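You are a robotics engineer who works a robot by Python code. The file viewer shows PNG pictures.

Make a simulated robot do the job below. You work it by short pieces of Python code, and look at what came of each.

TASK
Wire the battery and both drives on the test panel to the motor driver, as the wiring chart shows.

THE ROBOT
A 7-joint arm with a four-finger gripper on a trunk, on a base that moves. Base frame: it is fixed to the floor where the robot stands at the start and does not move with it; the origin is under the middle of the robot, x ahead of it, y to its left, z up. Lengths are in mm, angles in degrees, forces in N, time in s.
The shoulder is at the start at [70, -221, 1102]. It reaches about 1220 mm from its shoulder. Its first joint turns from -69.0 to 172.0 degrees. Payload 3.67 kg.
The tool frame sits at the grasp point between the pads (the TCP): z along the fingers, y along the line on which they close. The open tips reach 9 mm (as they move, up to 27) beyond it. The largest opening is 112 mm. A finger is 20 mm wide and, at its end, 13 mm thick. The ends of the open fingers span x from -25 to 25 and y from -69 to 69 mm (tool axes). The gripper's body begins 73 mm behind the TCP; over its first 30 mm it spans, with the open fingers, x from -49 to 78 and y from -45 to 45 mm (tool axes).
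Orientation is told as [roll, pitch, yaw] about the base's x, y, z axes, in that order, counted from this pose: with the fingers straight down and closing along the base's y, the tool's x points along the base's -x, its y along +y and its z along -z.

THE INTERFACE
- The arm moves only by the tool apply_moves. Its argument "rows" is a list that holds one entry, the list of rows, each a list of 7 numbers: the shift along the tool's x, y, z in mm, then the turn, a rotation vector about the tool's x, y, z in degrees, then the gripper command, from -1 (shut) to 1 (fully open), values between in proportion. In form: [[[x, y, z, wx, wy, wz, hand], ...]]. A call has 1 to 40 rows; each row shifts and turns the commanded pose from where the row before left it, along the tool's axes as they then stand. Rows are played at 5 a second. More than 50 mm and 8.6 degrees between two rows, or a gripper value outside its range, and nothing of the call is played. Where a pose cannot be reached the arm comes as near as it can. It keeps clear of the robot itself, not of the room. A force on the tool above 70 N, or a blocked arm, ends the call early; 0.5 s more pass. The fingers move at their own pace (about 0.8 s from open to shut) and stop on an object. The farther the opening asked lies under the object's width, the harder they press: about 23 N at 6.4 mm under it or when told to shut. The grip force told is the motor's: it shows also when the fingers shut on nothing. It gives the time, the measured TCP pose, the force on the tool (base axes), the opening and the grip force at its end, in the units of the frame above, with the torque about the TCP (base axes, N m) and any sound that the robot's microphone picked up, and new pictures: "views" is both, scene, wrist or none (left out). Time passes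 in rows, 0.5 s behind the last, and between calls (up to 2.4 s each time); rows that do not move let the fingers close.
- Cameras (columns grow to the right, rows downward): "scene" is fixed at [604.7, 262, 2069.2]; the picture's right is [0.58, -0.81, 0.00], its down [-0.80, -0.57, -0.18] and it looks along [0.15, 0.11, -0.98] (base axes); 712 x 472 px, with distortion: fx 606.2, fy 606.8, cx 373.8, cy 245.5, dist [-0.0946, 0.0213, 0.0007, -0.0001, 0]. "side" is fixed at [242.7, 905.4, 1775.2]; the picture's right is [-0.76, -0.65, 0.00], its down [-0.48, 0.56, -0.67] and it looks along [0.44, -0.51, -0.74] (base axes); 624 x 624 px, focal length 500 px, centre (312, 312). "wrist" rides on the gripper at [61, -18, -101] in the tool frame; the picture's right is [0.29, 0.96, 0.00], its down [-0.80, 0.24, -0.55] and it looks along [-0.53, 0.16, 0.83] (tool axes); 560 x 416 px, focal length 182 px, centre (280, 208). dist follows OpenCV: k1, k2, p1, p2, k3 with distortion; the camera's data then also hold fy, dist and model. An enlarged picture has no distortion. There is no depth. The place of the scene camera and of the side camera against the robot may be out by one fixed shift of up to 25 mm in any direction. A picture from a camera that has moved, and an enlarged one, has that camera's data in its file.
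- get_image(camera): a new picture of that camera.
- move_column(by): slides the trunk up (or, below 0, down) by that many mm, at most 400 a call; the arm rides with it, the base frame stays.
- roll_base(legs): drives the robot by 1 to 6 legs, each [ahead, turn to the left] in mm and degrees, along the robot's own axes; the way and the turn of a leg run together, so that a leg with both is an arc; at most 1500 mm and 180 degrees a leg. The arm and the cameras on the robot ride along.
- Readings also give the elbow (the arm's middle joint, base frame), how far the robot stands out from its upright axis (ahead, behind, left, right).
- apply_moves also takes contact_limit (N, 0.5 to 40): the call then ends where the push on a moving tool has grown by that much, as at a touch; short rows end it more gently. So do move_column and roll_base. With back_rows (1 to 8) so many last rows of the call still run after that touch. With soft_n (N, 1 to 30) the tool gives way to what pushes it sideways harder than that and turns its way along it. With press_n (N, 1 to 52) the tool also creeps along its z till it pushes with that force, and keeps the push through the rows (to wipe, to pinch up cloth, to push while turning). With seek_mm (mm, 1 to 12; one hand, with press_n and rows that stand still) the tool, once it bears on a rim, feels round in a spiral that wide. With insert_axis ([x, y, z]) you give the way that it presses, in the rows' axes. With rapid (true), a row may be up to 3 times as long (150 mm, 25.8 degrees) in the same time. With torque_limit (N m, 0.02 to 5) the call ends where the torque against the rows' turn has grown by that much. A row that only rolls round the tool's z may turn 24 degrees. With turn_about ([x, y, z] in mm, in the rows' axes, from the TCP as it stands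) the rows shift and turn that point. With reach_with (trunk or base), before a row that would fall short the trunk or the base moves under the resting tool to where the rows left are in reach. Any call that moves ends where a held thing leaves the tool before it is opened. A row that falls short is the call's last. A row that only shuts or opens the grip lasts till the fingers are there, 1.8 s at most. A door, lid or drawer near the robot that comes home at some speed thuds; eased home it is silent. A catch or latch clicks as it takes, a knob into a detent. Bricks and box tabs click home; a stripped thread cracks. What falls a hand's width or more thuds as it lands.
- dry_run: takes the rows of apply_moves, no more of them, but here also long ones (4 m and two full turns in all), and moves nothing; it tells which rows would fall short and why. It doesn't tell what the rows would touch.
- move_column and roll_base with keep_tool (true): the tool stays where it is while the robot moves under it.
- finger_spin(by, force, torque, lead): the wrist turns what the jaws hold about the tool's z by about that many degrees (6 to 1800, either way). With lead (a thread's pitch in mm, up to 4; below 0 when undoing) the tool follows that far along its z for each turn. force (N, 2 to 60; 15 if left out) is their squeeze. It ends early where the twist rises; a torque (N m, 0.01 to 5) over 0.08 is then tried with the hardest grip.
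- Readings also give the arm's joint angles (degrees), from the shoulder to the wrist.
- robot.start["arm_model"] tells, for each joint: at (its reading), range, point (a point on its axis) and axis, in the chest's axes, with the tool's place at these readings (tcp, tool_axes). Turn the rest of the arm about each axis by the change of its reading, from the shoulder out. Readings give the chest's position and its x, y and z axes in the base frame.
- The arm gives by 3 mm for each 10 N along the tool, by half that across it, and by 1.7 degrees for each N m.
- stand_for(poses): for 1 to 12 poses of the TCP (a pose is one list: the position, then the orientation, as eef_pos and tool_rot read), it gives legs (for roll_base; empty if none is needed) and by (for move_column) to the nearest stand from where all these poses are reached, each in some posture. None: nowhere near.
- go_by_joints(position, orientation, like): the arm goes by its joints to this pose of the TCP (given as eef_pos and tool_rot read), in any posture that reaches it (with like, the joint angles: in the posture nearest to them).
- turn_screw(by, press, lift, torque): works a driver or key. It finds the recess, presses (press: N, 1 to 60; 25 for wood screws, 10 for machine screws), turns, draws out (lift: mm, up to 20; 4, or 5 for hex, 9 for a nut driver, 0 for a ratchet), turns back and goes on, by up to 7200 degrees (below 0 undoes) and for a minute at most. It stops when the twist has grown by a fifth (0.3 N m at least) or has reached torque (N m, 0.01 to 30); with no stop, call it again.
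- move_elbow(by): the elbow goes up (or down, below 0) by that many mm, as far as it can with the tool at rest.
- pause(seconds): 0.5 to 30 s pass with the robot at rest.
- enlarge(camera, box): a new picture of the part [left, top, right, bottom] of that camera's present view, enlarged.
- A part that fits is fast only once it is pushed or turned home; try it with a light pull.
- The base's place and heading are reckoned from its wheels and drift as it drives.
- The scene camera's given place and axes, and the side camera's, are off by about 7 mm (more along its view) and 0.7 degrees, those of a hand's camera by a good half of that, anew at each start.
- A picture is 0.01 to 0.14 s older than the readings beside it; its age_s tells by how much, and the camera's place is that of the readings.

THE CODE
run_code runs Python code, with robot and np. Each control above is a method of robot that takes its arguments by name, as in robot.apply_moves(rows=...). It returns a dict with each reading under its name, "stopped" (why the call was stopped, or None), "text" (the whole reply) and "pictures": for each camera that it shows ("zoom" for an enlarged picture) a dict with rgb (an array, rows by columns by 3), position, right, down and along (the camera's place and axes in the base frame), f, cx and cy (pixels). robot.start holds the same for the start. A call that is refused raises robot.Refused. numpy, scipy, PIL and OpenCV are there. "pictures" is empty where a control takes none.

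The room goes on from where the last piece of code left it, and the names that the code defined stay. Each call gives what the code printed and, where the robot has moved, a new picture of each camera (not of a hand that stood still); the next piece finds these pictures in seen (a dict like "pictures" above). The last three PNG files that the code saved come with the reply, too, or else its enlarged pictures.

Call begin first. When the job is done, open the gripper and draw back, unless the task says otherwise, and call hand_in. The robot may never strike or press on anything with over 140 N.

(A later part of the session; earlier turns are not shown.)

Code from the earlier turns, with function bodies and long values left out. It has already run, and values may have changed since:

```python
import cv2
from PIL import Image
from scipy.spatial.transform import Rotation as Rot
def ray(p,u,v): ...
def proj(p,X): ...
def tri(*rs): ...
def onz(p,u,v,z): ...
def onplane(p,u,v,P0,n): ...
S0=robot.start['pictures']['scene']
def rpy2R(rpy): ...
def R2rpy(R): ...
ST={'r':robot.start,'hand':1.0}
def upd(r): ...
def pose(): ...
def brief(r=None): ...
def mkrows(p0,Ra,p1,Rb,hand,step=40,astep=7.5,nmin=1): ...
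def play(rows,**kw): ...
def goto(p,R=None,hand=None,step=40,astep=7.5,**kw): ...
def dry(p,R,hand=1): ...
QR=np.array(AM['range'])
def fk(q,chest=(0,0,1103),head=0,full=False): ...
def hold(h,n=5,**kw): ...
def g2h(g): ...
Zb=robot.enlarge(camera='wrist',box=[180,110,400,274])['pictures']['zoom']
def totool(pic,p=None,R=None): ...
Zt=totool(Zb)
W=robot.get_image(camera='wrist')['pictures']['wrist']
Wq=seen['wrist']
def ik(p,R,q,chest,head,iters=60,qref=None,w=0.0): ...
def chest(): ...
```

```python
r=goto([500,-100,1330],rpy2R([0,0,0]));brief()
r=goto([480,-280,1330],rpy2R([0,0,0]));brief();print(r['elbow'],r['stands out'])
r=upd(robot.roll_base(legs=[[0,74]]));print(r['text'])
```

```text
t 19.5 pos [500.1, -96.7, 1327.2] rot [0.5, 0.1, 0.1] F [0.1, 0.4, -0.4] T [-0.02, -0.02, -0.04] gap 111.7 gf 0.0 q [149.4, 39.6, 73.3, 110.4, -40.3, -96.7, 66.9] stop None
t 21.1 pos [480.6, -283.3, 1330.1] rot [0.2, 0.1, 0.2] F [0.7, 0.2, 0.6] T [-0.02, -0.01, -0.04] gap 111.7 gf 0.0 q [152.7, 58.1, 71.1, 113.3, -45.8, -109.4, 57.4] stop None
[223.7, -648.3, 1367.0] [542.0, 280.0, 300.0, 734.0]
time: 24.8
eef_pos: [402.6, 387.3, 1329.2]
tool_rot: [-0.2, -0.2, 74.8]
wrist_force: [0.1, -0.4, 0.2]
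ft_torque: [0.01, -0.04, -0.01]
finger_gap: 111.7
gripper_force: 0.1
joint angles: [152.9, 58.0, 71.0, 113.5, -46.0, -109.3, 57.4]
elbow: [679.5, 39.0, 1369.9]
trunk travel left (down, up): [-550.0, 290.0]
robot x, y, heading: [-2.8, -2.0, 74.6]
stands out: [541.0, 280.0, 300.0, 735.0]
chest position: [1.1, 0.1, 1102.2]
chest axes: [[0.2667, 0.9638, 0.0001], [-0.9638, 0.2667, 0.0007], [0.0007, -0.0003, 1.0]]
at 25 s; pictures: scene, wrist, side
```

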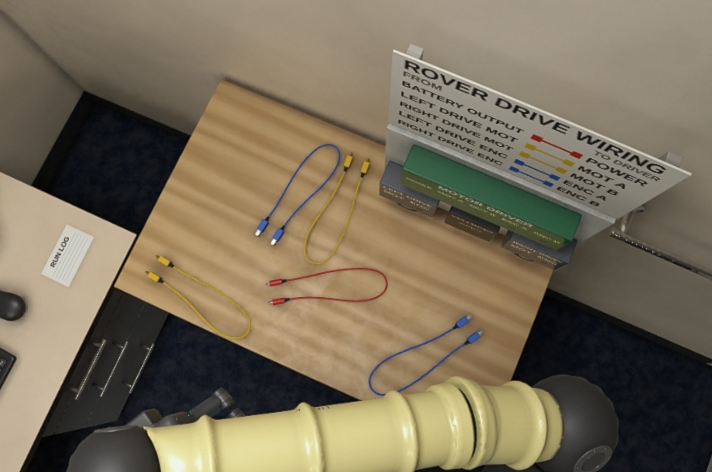

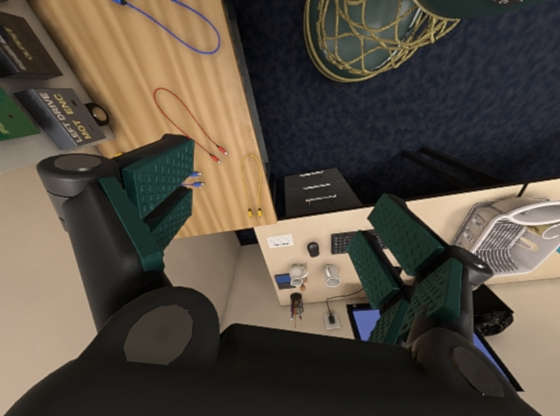

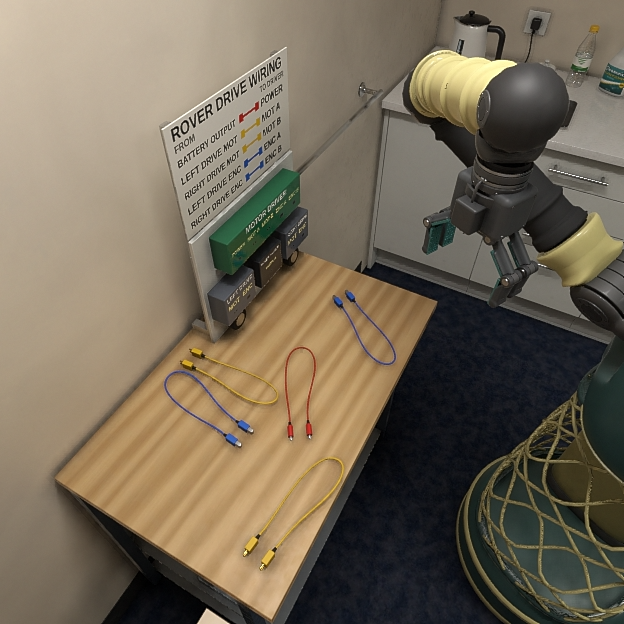

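```python
r=upd(robot.roll_base(legs=[[340,0],[0,-62.6]]));print(r['text'])
```

```text
time: 29.8
eef_pos: [618.3, 138.0, 1328.8]
tool_rot: [0.0, -0.1, 11.3]
wrist_force: [0.9, 0.2, -0.6]
ft_torque: [0.0, 0.04, -0.02]
finger_gap: 111.7
gripper_force: 0.0
joint angles: [152.9, 58.0, 70.9, 113.5, -46.0, -109.3, 57.3]
elbow: [430.4, -266.5, 1367.3]
trunk travel left (down, up): [-550.0, 290.0]
robot x, y, heading: [93.6, 320.7, 11.1]
stands out: [542.0, 280.0, 300.0, 735.0]
chest position: [90.4, 322.2, 1102.1]
chest axes: [[0.9813, 0.1924, -0.0004], [-0.1924, 0.9813, 0.0004], [0.0005, -0.0003, 1.0]]
at 30 s; pictures: scene, wrist, side
```

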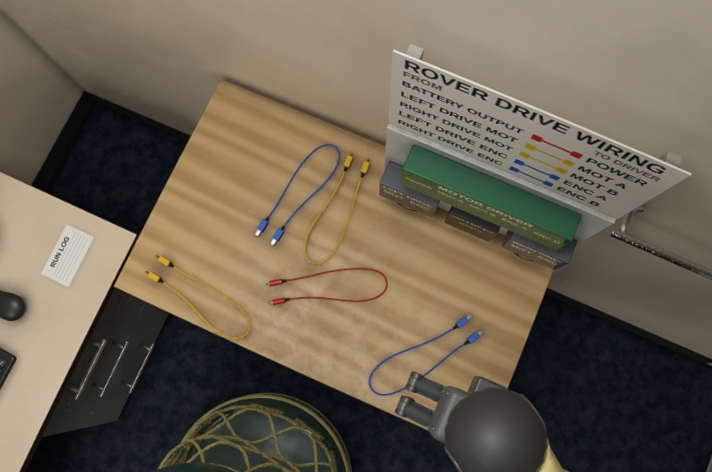

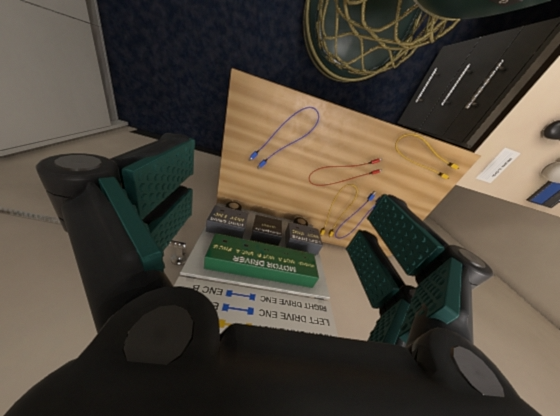

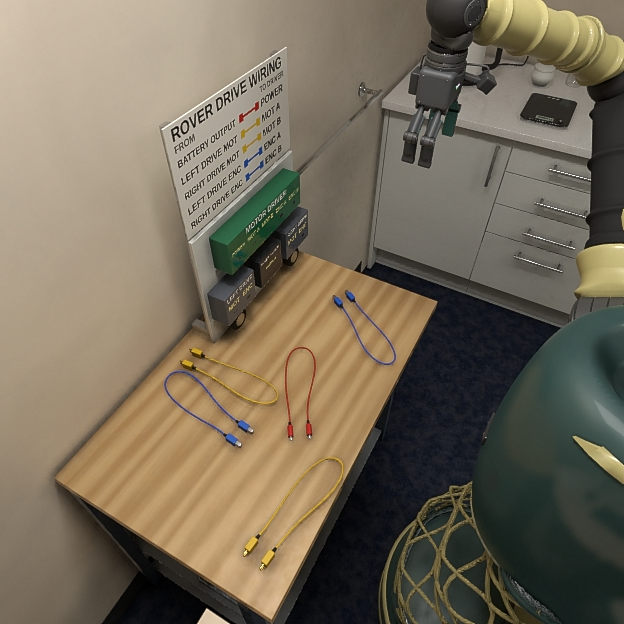

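```python
YAW=12.0
def plugframe(psi,phi=0,pit=0):
    return Rot.from_euler('ZYX',[psi,pit,phi],degrees=True).as_matrix()
def TinP(e):
    c,s=np.cos(np.radians(e)),np.sin(np.radians(e))
    return np.array([[s,0,c],[0,-1,0],[c,0,-s]]).T
def handR(psi,e,phi=0): return plugframe(psi,phi)@TinP(e)
rng=np.random.default_rng(0)
def sols(p,R,n=40,dz=0):
    ch,hd=chest();ch=ch+[0,0,dz];out=[]
    for i in range(n):
        q=rng.uniform(QR[:,0],QR[:,1])
        q,e=ik(np.array(p,float),R,q,ch,hd,40)
        if e<1:
            m=np.min(np.minimum(q-QR[:,0],QR[:,1]-q))
            out.append((m,q,fk(q,ch,hd,True)[2][3]))
    out.sort(key=lambda t:-t[0]);return out
import time
t=time.time()
for nm,p,R in [('ins0',[880,258,893],handR(12,20,0)),('ins+90',[880,258,893],handR(12,20,90)),('ins-90',[880,258,893],handR(12,20,-90)),('pick12',[750,130,800],handR(12,20)),('pick100',[600,500,800],handR(100,20))]:
    print(nm)
    for m,q,el in sols(p,R,30)[:8]: print('  ',round(m),q.round(),el.round())
print(time.time()-t)
```

```text
ins0
   16 [130.  27.  17. 128.   2.  64. 148.] [ 617.  -27. 1381.]
   16 [128.  32.  22. 128.   3.  64. 140.] [ 618.  -72. 1351.]
   16 [114.  49.  42. 128.   4.  66. 117.] [ 606. -186. 1226.]
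   16 [111.  51.  47. 128.   4.  66. 113.] [ 602. -199. 1203.]
   16 [ 73.  60.  92. 128.   5.  68.  87.] [ 560. -250. 1016.]
   16 [ 69.  60.  96. 128.   5.  68.  85.] [ 556. -250. 1002.]
   6 [ 134.  -12.   -7.  128.   -2.   64. -166.] [ 566.  296. 1430.]
   5 [ 31.  46. 142. 128.   4.  70.  55.] [ 487. -194.  798.]
ins+90
   20 [ 124.   33.   12.  124.  -39.   73. -113.] [ 634.  -78. 1318.]
   20 [ 118.   46.   24.  124.  -41.   64. -125.] [ 609. -170. 1251.]
   20 [119.  45.  23. 124. 139. -64.  56.] [ 610. -167. 1254.]
   20 [118.  46.  24. 124. 139. -64.  55.] [ 608. -174. 1248.]
   20 [114.  51.  31. 124. 139. -60.  50.] [ 595. -205. 1214.]
   18 [ 64.  66.  94. 124. 146. -40.  17.] [ 506. -291.  996.]
   17 [ 62.  66.  96. 124. 147. -40.  16.] [ 503. -291.  991.]
   15 [126.   9.  -3. 124. 149. -88.  88.] [ 648.  117. 1372.]
ins-90
   20 [ 65.  50.  92. 124. -23.  94.   5.] [ 598. -185.  951.]
   20 [ 60.  50.  98. 124. -24.  93.   2.] [ 586. -186.  925.]
   20 [ 60.  50.  98. 124. -25.  93.   2.] [ 585. -186.  923.]
   20 [ 69.  50.  87. 124. -21.  95.   8.] [ 606. -183.  972.]
   18 [ 77.  49.  78. 124. -18.  97.  13.] [ 621. -176. 1010.]
   16 [120.  16.  21. 124.  15.  99.  65.] [ 671.   74. 1324.]
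   16 [120.  17.  22. 124.  14.  99.  64.] [ 672.   67. 1320.]
   16 [ 32.  40. 131. 124. -34.  81. -19.] [ 497. -145.  763.]
pick12
   4 [124.  33.  -0. 140. -20.  81. 156.] [ 631.  -82. 1318.]
   4 [115.  65.  23. 140. -20.  69. 121.] [ 514. -293. 1170.]
   4 [ 89.  76.  54. 140. -18.  64. 106.] [ 450. -339. 1079.]
   4 [ 72.  78.  73. 140. -17.  63. 101.] [ 429. -347. 1047.]
   4 [122.  53.  11. 140. 159. -74. -45.] [ 567. -226. 1241.]
   4 [ 29.  77. 119. 140. -15.  60.  90.] [ 384. -354.  980.]
   4 [ 10.  73. 140. 140. -12.  58.  83.] [ 354. -351.  934.]
   1 [ 65.  78.  80. 140. 163. -62. -80.] [ 422. -349. 1037.]
pick100
   18 [ 82.  47.  69. 126. -45.  -6. 112.] [ 637. -159. 1035.]
   18 [ 76.  48.  75. 126. -65.  -9. 130.] [ 626. -168. 1006.]
   18 [ 61.  49.  93. 126. -82. -19. 143.] [ 590. -181.  927.]
   18 [ 56.  49.  99. 126. -84. -23. 144.] [ 577. -182.  901.]
   18 [ 45.  47. 112. 126. -89. -31. 145.] [ 544. -176.  843.]
   18 [ 93.  43.  56. 126.  55.  -7.  16.] [ 660. -130. 1101.]
   18 [111.  28.  33. 126.  88. -29.  -8.] [ 686.  -16. 1240.]
   18 [ 98.  40.  50. 126.  71. -11.   2.] [ 669. -109. 1135.]
2.6356914043426514
at 30 s; pictures: none, as the robot has not moved
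```

```python
r=upd(robot.move_column(by=200));brief();print(r['chest position'])
def gj(p,R,like=None):
    kw={} if like is None else {'like':[float(x) for x in like]}
    return upd(robot.go_by_joints(position=[float(x) for x in p],orientation=[float(x) for x in R2rpy(R)],**kw))
for nm,p,R in [('prof',[760,330,1250],handR(30,0,-90)),('ins0',[880,258,893],handR(12,20,0)),('ins-90',[880,258,893],handR(12,20,-90)),('ins+90',[880,258,893],handR(12,20,90)),('pick12',[750,130,800],handR(12,20)),('pick-30',[750,130,800],handR(-30,20))]:
    print(nm)
    for m,q,el in sols(p,R,30)[:8]: print('  ',round(m),q.round(),el.round())
```

```text
t 32.8 pos [618.1, 136.0, 1528.5] rot [0.0, -0.1, 11.4] F [0.3, -0.9, -0.6] T [0.01, 0.0, -0.02] gap 111.7 gf 0.0 q [152.9, 58.2, 71.0, 113.6, -46.0, -109.4, 57.3] stop None
[91.4, 321.3, 1301.8]
prof
   0 [128.  49.  39. 144. -15.  69.  34.] [ 572. -192. 1500.]
   0 [ -53.  130. -140.  144.  -15.   69.   32.] [ 572. -197. 1492.]
   0 [ -49.  134. -145.  144.  -15.   70.   38.] [ 571. -175. 1527.]
   0 [ 96.  61.  75. 144. -10.  64.   9.] [ 565. -257. 1322.]
   0 [ 44.  54. 132. 144.  -1.  61. -25.] [ 523. -230. 1083.]
   0 [ 40.  51. 137. 144.   0.  61. -29.] [ 516. -218. 1055.]
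   0 [ 40.  51. 137. 144.   0.  61. -29.] [ 516. -217. 1054.]
   0 [148. -23.  -6. 144. -10.  90. 113.] [ 444.  369. 1690.]
ins0
   27 [102.  32.  27. 117. -10.  73. 143.] [ 690.  -56. 1367.]
   27 [ 86.  48.  52. 117. -15.  68. 120.] [ 634. -172. 1253.]
   27 [ 82.  50.  58. 117. -15.  67. 116.] [ 621. -186. 1230.]
   27 [ 79.  51.  61. 117. -15.  67. 114.] [ 613. -192. 1217.]
   18 [107.  23.  18. 117.  -8.  75. 154.] [ 704.   22. 1409.]
   4 [110.  11.   8. 117.  -4.  76. 168.] [ 705.  124. 1441.]
   0 [  28.   50.  124.  117.  164.  -57. -104.] [ 460. -214.  993.]
   0 [ 107.  -23.  -17.  117.    7.   75. -155.] [ 628.  399. 1411.]
ins-90
   34 [ 33.  42. 112. 110. -45.  81.   6.] [ 493. -156.  967.]
   26 [ 26.  40. 121. 110. -48.  76.   1.] [ 458. -146.  931.]
   25 [ 51.  45.  89. 110. -37.  90.  17.] [ 569. -156. 1051.]
   14 [ 78.  38.  53. 110. -20. 101.  37.] [ 668.  -89. 1191.]
   12 [ 84.  33.  44. 110. -14. 103.  44.] [ 690.  -53. 1230.]
   11 [ 85.  33.  43. 110. -13. 104.  45.] [ 692.  -48. 1235.]
   11 [ 86.  31.  41. 110. -12. 104.  47.] [ 697.  -38. 1245.]
   10 [ 90.  27.  35. 110.  -7. 105.  53.] [ 709.   -4. 1272.]
ins+90
   35 [  95.   39.   27.  109.  -50.   75. -120.] [ 672. -110. 1304.]
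   35 [ 91.  43.  33. 109. 128. -70.  57.] [ 654. -143. 1280.]
   35 [ 83.  50.  46. 109. 124. -63.  51.] [ 619. -189. 1236.]
   35 [ 50.  58.  90. 109. 119. -44.  36.] [ 513. -252. 1106.]
   35 [ 42.  58. 100. 109. 119. -40.  33.] [ 490. -255. 1079.]
   34 [ 94.  39.  27. 109. 130. -74.  60.] [ 670. -113. 1302.]
   22 [101.  21.   8. 109. 142. -89.  75.] [ 714.   38. 1363.]
   10 [ 98. -13. -19. 109. -11. 105. -72.] [ 683.  317. 1341.]
pick12
   22 [ 71.  62.  50. 122. -36.  70. 125.] [ 529. -274. 1194.]
   10 [ -1.  60. 137. 122. 144. -48. -89.] [ 311. -307. 1021.]
   9 [  90.  -14.  -22.  122.    4.   98. -154.] [ 681.  325. 1272.]
   5 [ -5.  58. 142. 122. 145. -46. -93.] [ 289. -300. 1003.]
   3 [ 97.  21.   1. 122. 161. -93. -13.] [ 716.   26. 1322.]
   0 [  95.    2.  -11.  122.   -7.   98. -172.] [ 718.  196. 1312.]
   0 [  95.    2.  -11.  122.   -7.   98. -172.] [ 718.  196. 1312.]
   0 [ 97.  16.  -2. 122. 164. -95.  -7.] [ 722.   74. 1324.]
pick-30
   15 [ 18.  47. 120. 119. 149. -99. -81.] [ 402. -211.  950.]
   11 [  25.   50.  110.  119.  153. -102.  -75.] [ 439. -217.  980.]
   8 [ 44.  52.  88. 119. -17. 107. 117.] [ 516. -212. 1048.]
   8 [  98.  -15.   -5.  119.   48.   77. -158.] [ 670.  348. 1333.]
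   5 [ 77.  42.  47. 119.   5. 110. 144.] [ 648. -127. 1184.]
   0 [ -2.  33. 147. 119. 137. -86. -98.] [ 270. -142.  855.]
   0 [ -2.  33. 147. 119. 137. -86. -99.] [ 268. -140.  853.]
   0 [  96.  -23.  -11.  119.   51.   71. -152.] [ 638.  405. 1321.]
at 33 s; pictures: scene, wrist, side
```

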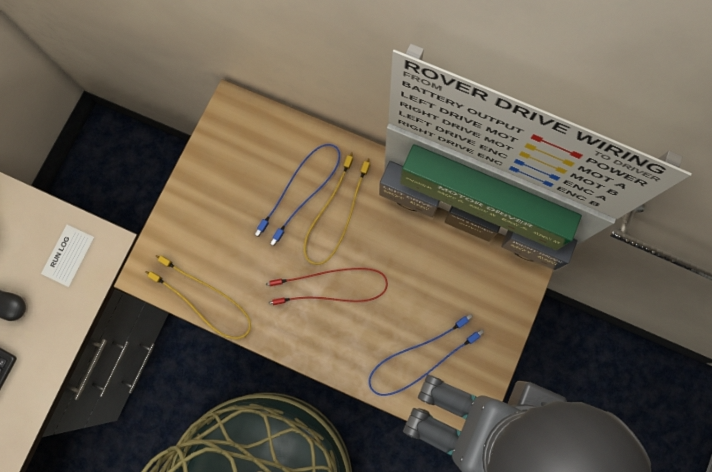

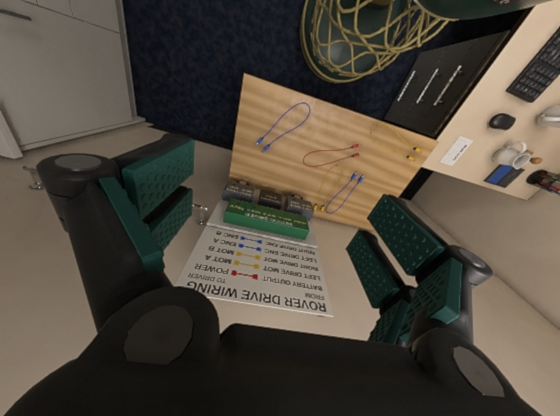

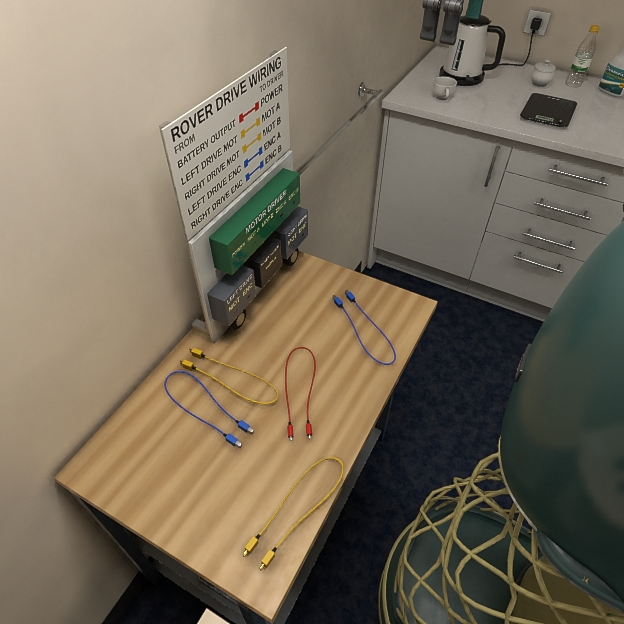

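```python
r=goto([620,250,1200],hand=g2h(13));brief()
p=[730,400,1150];R=handR(50,0,-90)
ss=sols(p,R,30)
for m,q,el in ss[:8]: print('  ',round(m),q.round(),el.round())
r=gj(p,R,[85,45,60,130,-10,50,15]);brief();print(r['elbow'],r['chest position'])
```

```text
t 35.0 pos [618.3, 252.4, 1198.0] rot [-0.1, -0.1, 11.3] F [0.0, -0.1, 0.6] T [0.01, -0.04, 0.02] gap 12.7 gf 0.1 q [132.5, 52.0, 59.2, 135.1, -69.0, -76.3, 73.4] stop None
   6 [ 57.  58. 104. 138. -19.  38.  -4.] [ 538. -248. 1144.]
   6 [ 126.   28.   22.  138.  139.  -72. -121.] [ 635.  -37. 1547.]
   6 [ 33.  51. 131. 138.  -2.  35. -31.] [ 482. -222. 1023.]
   6 [ 113.   46.   40.  138.  141.  -58. -140.] [ 623. -166. 1420.]
   5 [ 24.  45. 142. 138.   9.  36. -48.] [ 448. -189.  960.]
   2 [ 22.  43. 145. 138.  12.  36. -52.] [ 440. -180.  946.]
   0 [ -66.  135. -141.  138.  141.  -59. -138.] [ 625. -159. 1431.]
   0 [  72.   59.   87.  138.  154.  -41. -172.] [ 562. -247. 1206.]
t 39.9 pos [729.1, 402.0, 1149.2] rot [90.2, 0.0, -40.1] F [0.2, 0.1, -0.3] T [-0.02, -0.01, -0.02] gap 12.7 gf 0.1 q [86.6, 57.7, 70.9, 138.1, -31.3, 45.6, 18.6] stop None
[585.7, -236.5, 1269.9] [91.6, 322.3, 1298.6]
at 40 s; pictures: scene, wrist, side
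```

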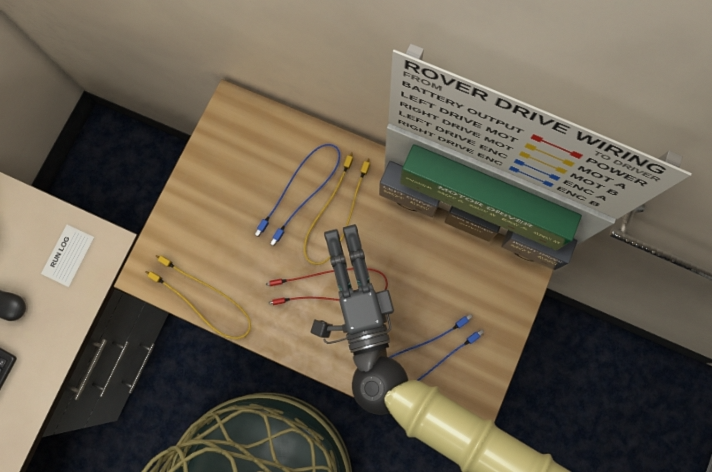

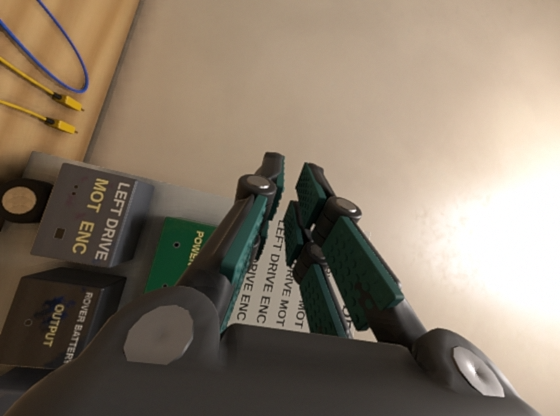

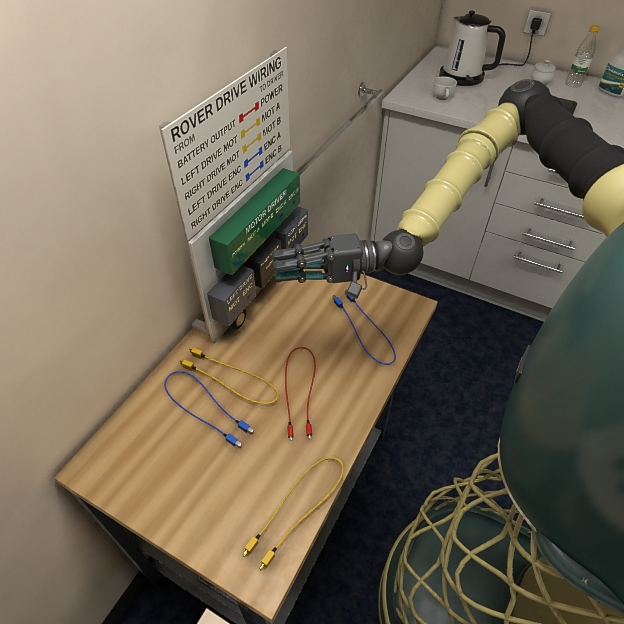

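```python
def rectify(pic,O,ex,ey,xr,yr,sc=4,grid=10,name=None,label=True):
    xs=np.arange(xr[0],xr[1],1/sc);ys=np.arange(yr[0],yr[1],1/sc)
    X,Y=np.meshgrid(xs,ys)
    P=np.array(O)+X[...,None]*np.array(ex)+Y[...,None]*np.array(ey)
    d=P-pic['position'];z=d@pic['along'];x=d@pic['right']/z;y=d@pic['down']/z
    if pic.get('dist') is not None:
        k1,k2,p1,p2,k3=pic['dist'];r2=x*x+y*y;c=1+k1*r2+k2*r2*r2
        x,y=x*c+2*p1*x*y+p2*(r2+2*x*x),y*c+p1*(r2+2*y*y)+2*p2*x*y
    u=pic['cx']+pic['f']*x;v=pic['cy']+(pic.get('fy') or pic['f'])*y
    im=cv2.remap(np.ascontiguousarray(pic['rgb']),(u-0.5).astype(np.float32),(v-0.5).astype(np.float32),cv2.INTER_CUBIC)
    if grid:
        ov=im.copy()
        for g in np.arange(np.ceil(xr[0]/grid)*grid,xr[1],grid):
            c=int(round((g-xr[0])*sc));cv2.line(ov,(c,0),(c,im.shape[0]),(255,255,255) if g else (0,255,255),1)
        for g in np.arange(np.ceil(yr[0]/grid)*grid,yr[1],grid):
            c=int(round((g-yr[0])*sc));cv2.line(ov,(0,c),(im.shape[1],c),(255,255,255) if g else (0,255,255),1)
        im=cv2.addWeighted(ov,0.3,im,0.7,0)
        if label:
            for g in np.arange(np.ceil(xr[0]/grid)*grid,xr[1],grid): cv2.putText(im,'%d'%g,(int((g-xr[0])*sc)+2,11),0,0.36,(255,255,255),1)
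            for g in np.arange(np.ceil(yr[0]/grid)*grid,yr[1],grid): cv2.putText(im,'%d'%g,(1,int((g-yr[0])*sc)-2),0,0.36,(255,255,255),1)
    if name: Image.fromarray(im).save(name)
    return im
Zs=robot.enlarge(camera='scene',box=[230,215,500,395])['pictures']['zoom']
p,R=pose()
rectify(Zs,p,R[:,2],R[:,0],(-280,50),(-80,100),sc=4,name='a.png')
Zs2=robot.enlarge(camera='scene',box=[285,215,420,305])['pictures']['zoom']
rectify(Zs2,p+[0,0,10],R[:,2],R[:,0],(-90,50),(-50,50),sc=8,name='b.png');
```

```text
at 40 s; pictures: a.png, b.png
```

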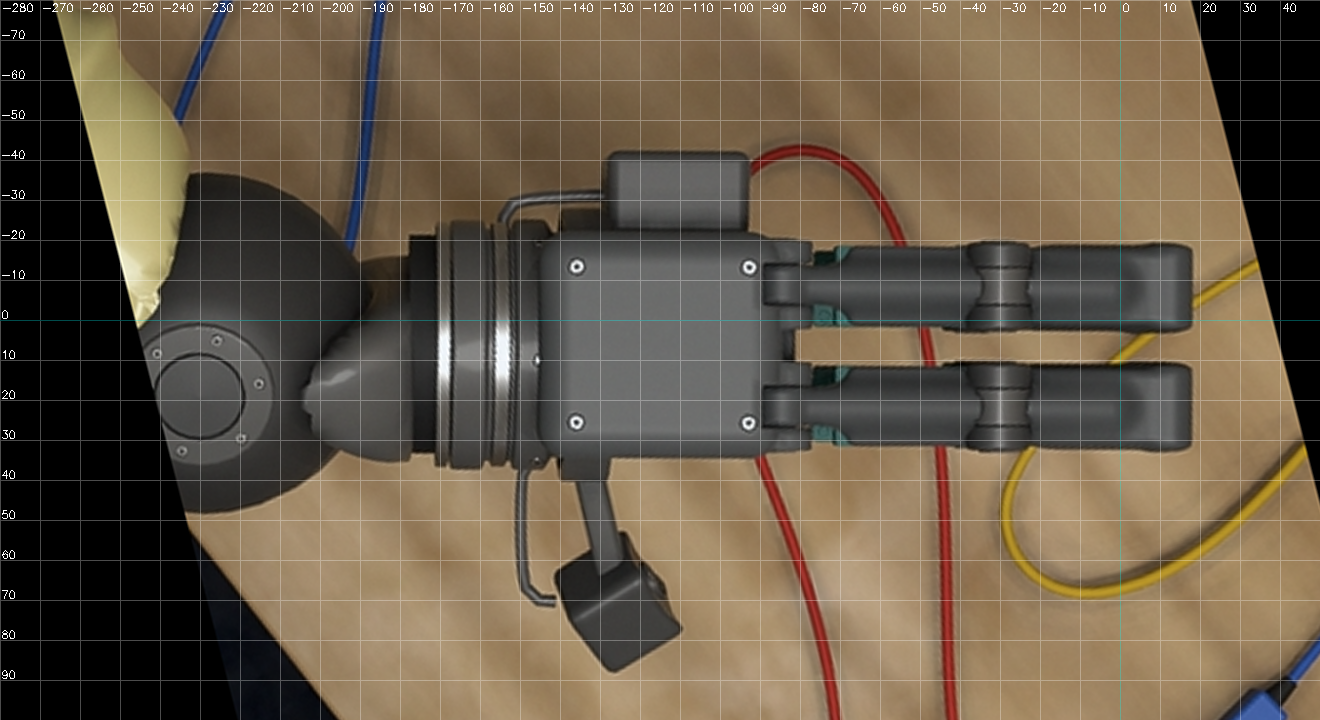

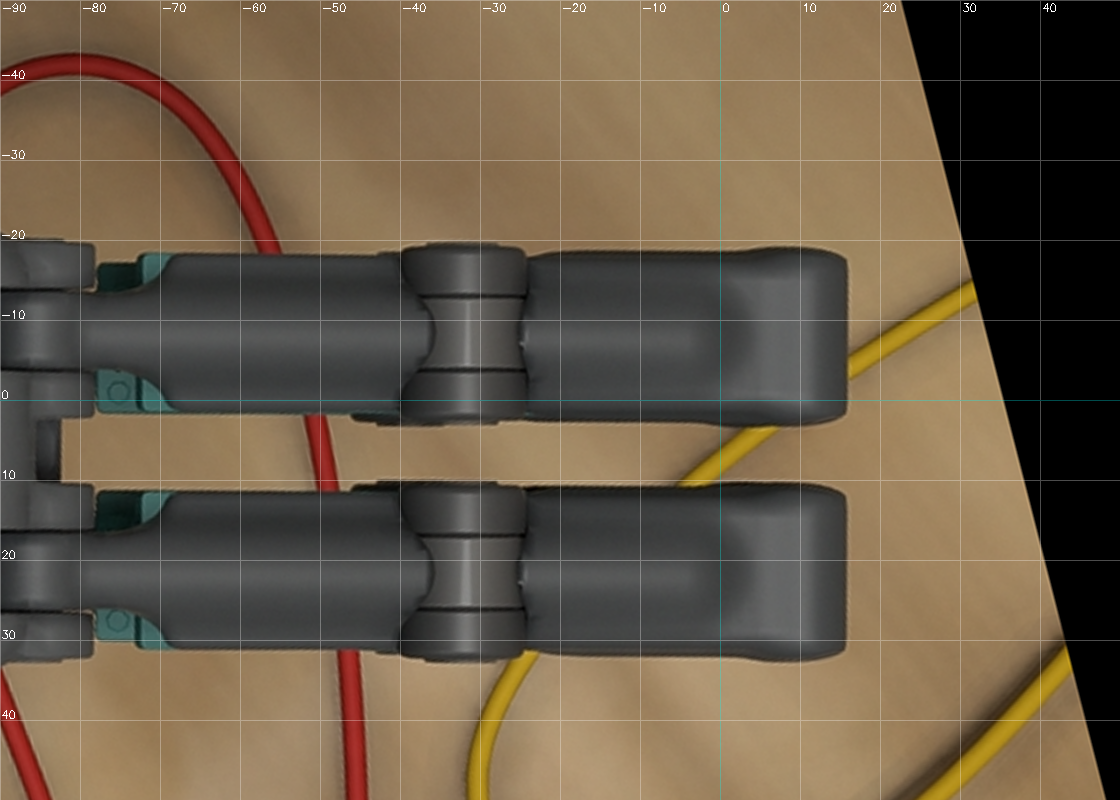

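```python
nv=np.array([np.cos(np.radians(YAW)),np.sin(np.radians(YAW)),0]);lv=np.array([-nv[1],nv[0],0]);zv=np.array([0,0,1.])
C=np.array([923.3,258.5,0])
def PN(d,s,z): return C-nv*d+lv*s+zv*z   # d: before the face, s: to the left
def settle(n=3):
    # rest, then average several readings
    ps=[];Rs=[]
    for i in range(n):
        r=upd(robot.pause(seconds=0.5));p,R=pose();ps.append(p);Rs.append(R)
    return np.array(ps),Rs
r=goto(PN(150,0,1000),handR(12,0,-90),hand=1.0,step=30,astep=6);brief()
ps,Rs=settle(4);print(ps,[R2rpy(R) for R in Rs])
for i in range(3):
    r=robot.get_image(camera='wrist');W=r['pictures']['wrist'];print(r.get('eef_pos'),W['position'],W['along'])
print(r.keys())
```

```text
t 42.1 pos [775.5, 225.9, 1003.3] rot [89.8, 0.3, -77.9] F [1.5, -0.2, 0.1] T [0.01, -0.02, 0.01] gap 112.0 gf 0.0 q [69.1, 61.3, 68.6, 132.7, -40.0, 79.9, 20.8] stop None
[[ 775.5  226.1 1003.4]
 [ 775.6  226.2 1003.4]
 [ 775.6  226.2 1003.4]
 [ 775.6  226.2 1003.4]] [array([ 89.8,   0.1, -78. ]), array([ 89.8,   0.1, -77.9]), array([ 89.8,   0.1, -77.9]), array([ 89.8,   0.1, -77.9])]
None [664.7 265.7 984.5] [ 0.93 -0.34  0.16]
None [664.7 265.7 984.5] [ 0.93 -0.34  0.16]
None [664.7 265.7 984.5] [ 0.93 -0.34  0.16]
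dict_keys(['stopped', 'text', 'taken', 'pictures'])
at 44 s; pictures: scene, wrist, side
```

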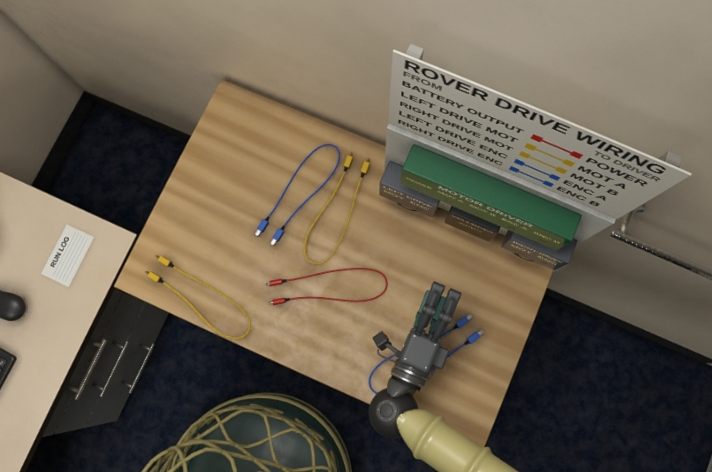

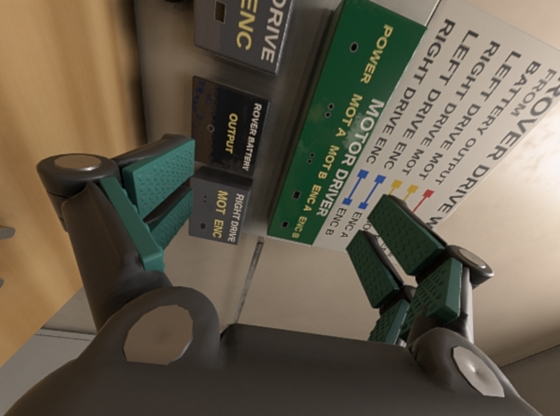

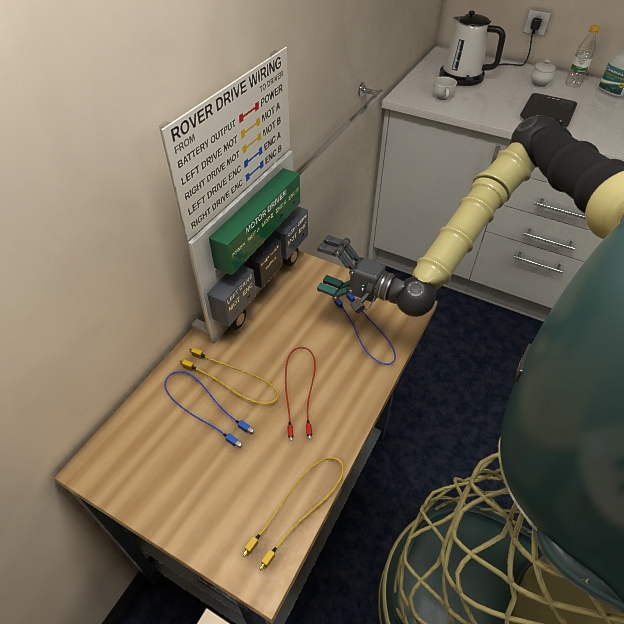

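```python
SN={'POWER':(120,1027),'MOTA':(60,1027),'MOTB':(0,1027),'ENCA':(-60,1027),'ENCB':(-120,1027),'LM':(163,893),'LE':(106,893),'BAT':(0,893),'RM':(-106,893),'RE':(-163,893)}
SP={k:PN(0,s,z) for k,(s,z) in SN.items()}
def wzoom(W,X,half=47):
    u,v=proj(W,X);hw=half;hh=int(round(half*416/560))
    if not(8<u<552 and 8<v<408) or (np.array(X)-W['position'])@W['along']<0: return None
    l=int(np.clip(round(u)-hw,0,560-2*hw));t=int(np.clip(round(v)-hh,0,416-2*hh))
    return robot.enlarge(camera='wrist',box=[l,t,l+2*hw,t+2*hh])['pictures']['zoom']
VIEWS=[]
def grab(keys=SP):
    upd(robot.pause(seconds=0.5))
    W=robot.get_image(camera='wrist')['pictures']['wrist']
    v={'W':W,'r':ST['r'],'pose':pose(),'z':{}}
    for k in keys:
        u,vv=proj(W,SP[k])
        if vv>330 or not(8<u<552 and 8<vv): continue
        Z=wzoom(W,SP[k])
        if Z is not None: v['z'][k]=Z
    VIEWS.append(v)
    print(len(VIEWS)-1,list(v['z']),totool(W)['position'],totool(W)['along']*100,ST['r']['joint angles'])
    return v
t=time.time()
grab()
r=goto(PN(90,60,960),handR(12,-20,-90),step=30,astep=6);grab()
r=goto(PN(90,-90,960),handR(12,-10,-90),step=30,astep=6);grab()
r=goto(PN(90,-90,980),handR(12,0,-45),step=30,astep=6);grab()
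r=goto(PN(90,0,980),handR(12,0,0),step=30,astep=6);grab()
print(time.time()-t)
def sheet(views,name):
    rows=[]
    for v in views:
        row=[]
        for k in SP:
            if k in v['z']: im=rectify(v['z'][k],SP[k],-lv,-zv,(-30,30),(-35,25),sc=2.5,grid=0)
            else: im=np.zeros((150,150,3),np.uint8)
            row.append(im)
        rows.append(np.hstack(row))
    Image.fromarray(np.vstack(rows)).save(name)
sheet(VIEWS,'a.png')
```

```text
0 ['POWER', 'MOTA', 'MOTB', 'ENCA', 'ENCB', 'BAT', 'RM', 'RE'] [  61.93  -19.36 -100.07] [-53.05  15.98  83.25] [69.1, 61.3, 68.6, 132.8, -39.9, 79.9, 20.7]
1 ['POWER', 'MOTA', 'MOTB', 'ENCA', 'ENCB', 'LM', 'LE', 'BAT', 'RM'] [ 61.37 -19.99 -99.78] [-53.08  15.98  83.23] [70.8, 57.4, 67.1, 121.1, -50.5, 56.9, 31.6]
2 ['MOTA', 'MOTB', 'ENCA', 'ENCB', 'BAT', 'RM', 'RE'] [  62.29  -17.58 -100.84] [-52.99  16.    83.28] [72.0, 68.8, 65.8, 120.0, -52.3, 56.5, 37.6]
3 ['MOTB', 'ENCA', 'ENCB', 'BAT', 'RM', 'RE'] [  60.39  -18.95 -102.32] [-53.08  16.02  83.22] [66.0, 67.6, 74.8, 123.3, -42.9, 65.6, 72.5]
4 ['POWER', 'MOTA', 'MOTB', 'ENCA', 'ENCB', 'LM', 'LE', 'BAT', 'RM', 'RE'] [  61.44  -17.76 -102.96] [-53.18  15.96  83.16] [58.1, 58.9, 83.4, 124.5, -39.4, 72.1, 107.8]
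24.578689098358154
at 54 s; pictures: scene, wrist, side, a.png
```

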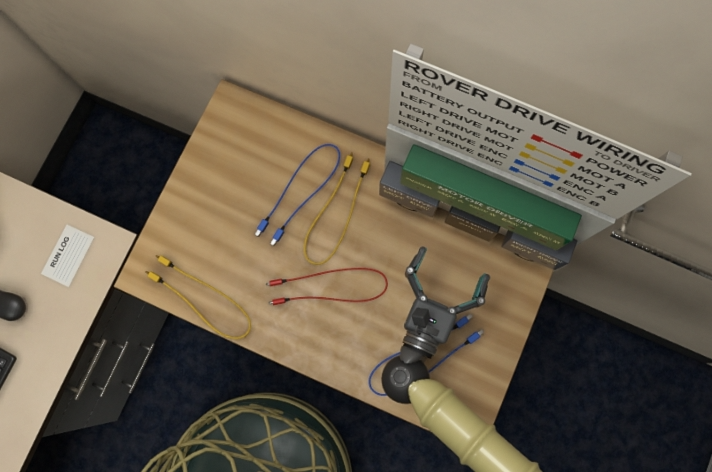

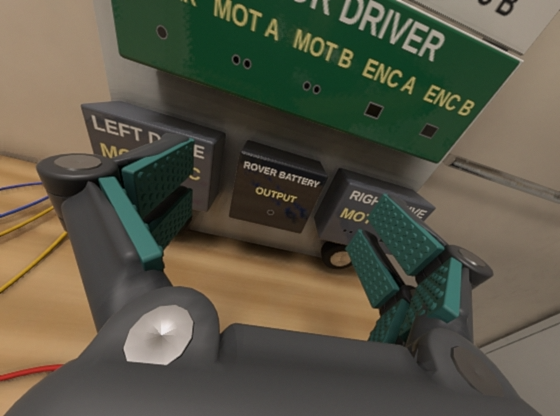

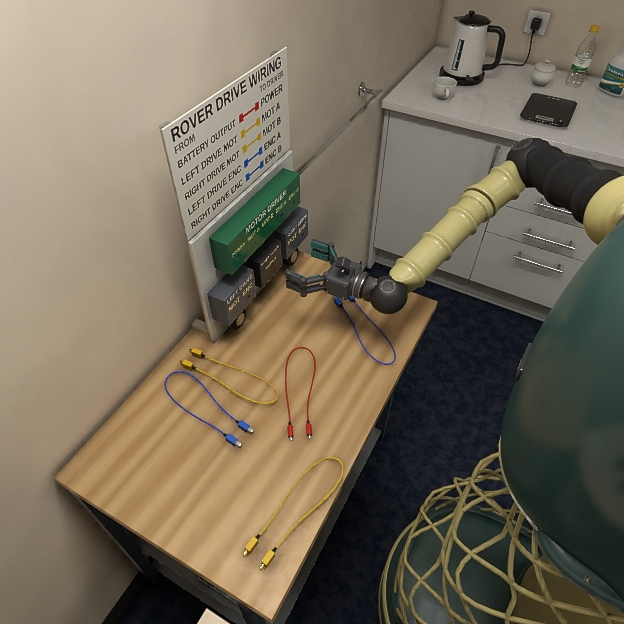

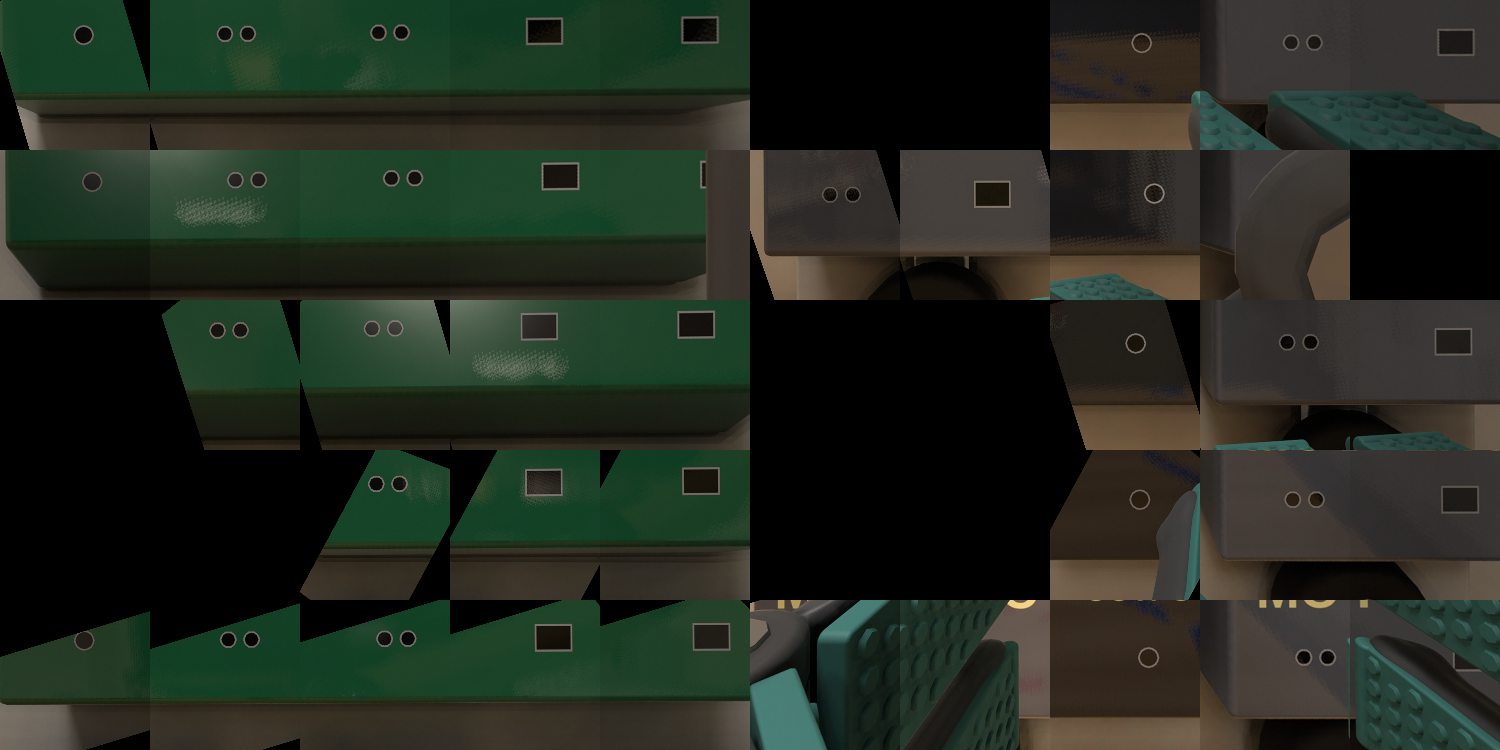

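```python
for k in SP: SP[k]=SP[k]+[0,0,20]-lv*7
r=goto(PN(80,130,1000),handR(12,-10,0),step=30,astep=6);grab()
r=goto(PN(70,130,950),handR(12,15,0),step=30,astep=6);grab()
r=goto(PN(70,120,1030),handR(25,15,35),step=30,astep=6);grab()
r=goto(PN(70,-60,1030),handR(12,15,35),step=30,astep=6);grab()
r=goto(PN(70,-130,940),handR(12,15,0),step=30,astep=6);grab()
r=goto(PN(60,-150,930),handR(12,15,-90),step=30,astep=6);grab()
r=goto(PN(60,-60,1047),handR(12,15,-90),step=30,astep=6);grab()
r=goto(PN(60,130,930),handR(12,15,-90),step=30,astep=6);grab()
sheet(VIEWS[5:],'a.png')
```

```text
5 ['POWER', 'MOTA', 'MOTB', 'ENCA', 'ENCB', 'LM', 'LE', 'BAT', 'RM', 'RE'] [  61.08  -19.73 -101.94] [-53.24  15.92  83.14] [57.2, 43.7, 83.3, 119.6, -48.2, 83.2, 104.0]
6 ['MOTA', 'MOTB', 'LM', 'LE', 'BAT', 'RM', 'RE'] [  61.8  -18.3 -102.4] [-52.79  16.    83.42] [59.7, 44.3, 86.4, 122.0, -18.1, 78.3, 96.1]
7 ['POWER', 'MOTA', 'MOTB', 'LM', 'LE', 'BAT'] [  61.69  -18.08 -102.36] [-53.02  16.06  83.24] [57.9, 55.8, 97.3, 126.9, -13.2, 48.1, 121.1]
8 ['POWER', 'MOTA', 'MOTB', 'ENCA', 'ENCB', 'LM', 'LE', 'BAT', 'RM', 'RE'] [  61.29  -17.93 -101.39] [-53.19  15.72  83.2 ] [55.0, 70.6, 99.9, 127.0, -17.1, 47.0, 130.2]
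9 ['LE', 'BAT', 'RM', 'RE'] [  60.66  -18.18 -102.76] [-53.13  16.04  83.19] [54.1, 70.6, 92.1, 120.5, -24.7, 51.5, 104.7]
10 ['ENCA', 'ENCB', 'RM', 'RE'] [  61.74  -18.71 -102.8 ] [-53.02  15.92  83.28] [63.4, 63.1, 75.1, 114.8, -37.4, 77.1, 29.0]
11 ['MOTB', 'ENCA', 'ENCB', 'RM', 'RE'] [  62.37  -17.99 -102.2 ] [-53.07  16.08  83.22] [69.5, 59.3, 79.8, 125.5, -27.0, 85.1, 15.8]
12 ['POWER', 'MOTA', 'MOTB', 'ENCA', 'ENCB', 'LM', 'LE', 'BAT', 'RM', 'RE'] [  61.55  -18.41 -102.59] [-53.02  15.76  83.31] [61.5, 35.3, 77.8, 112.8, -31.4, 98.6, 15.7]
at 74 s; pictures: scene, wrist, side, a.png
```

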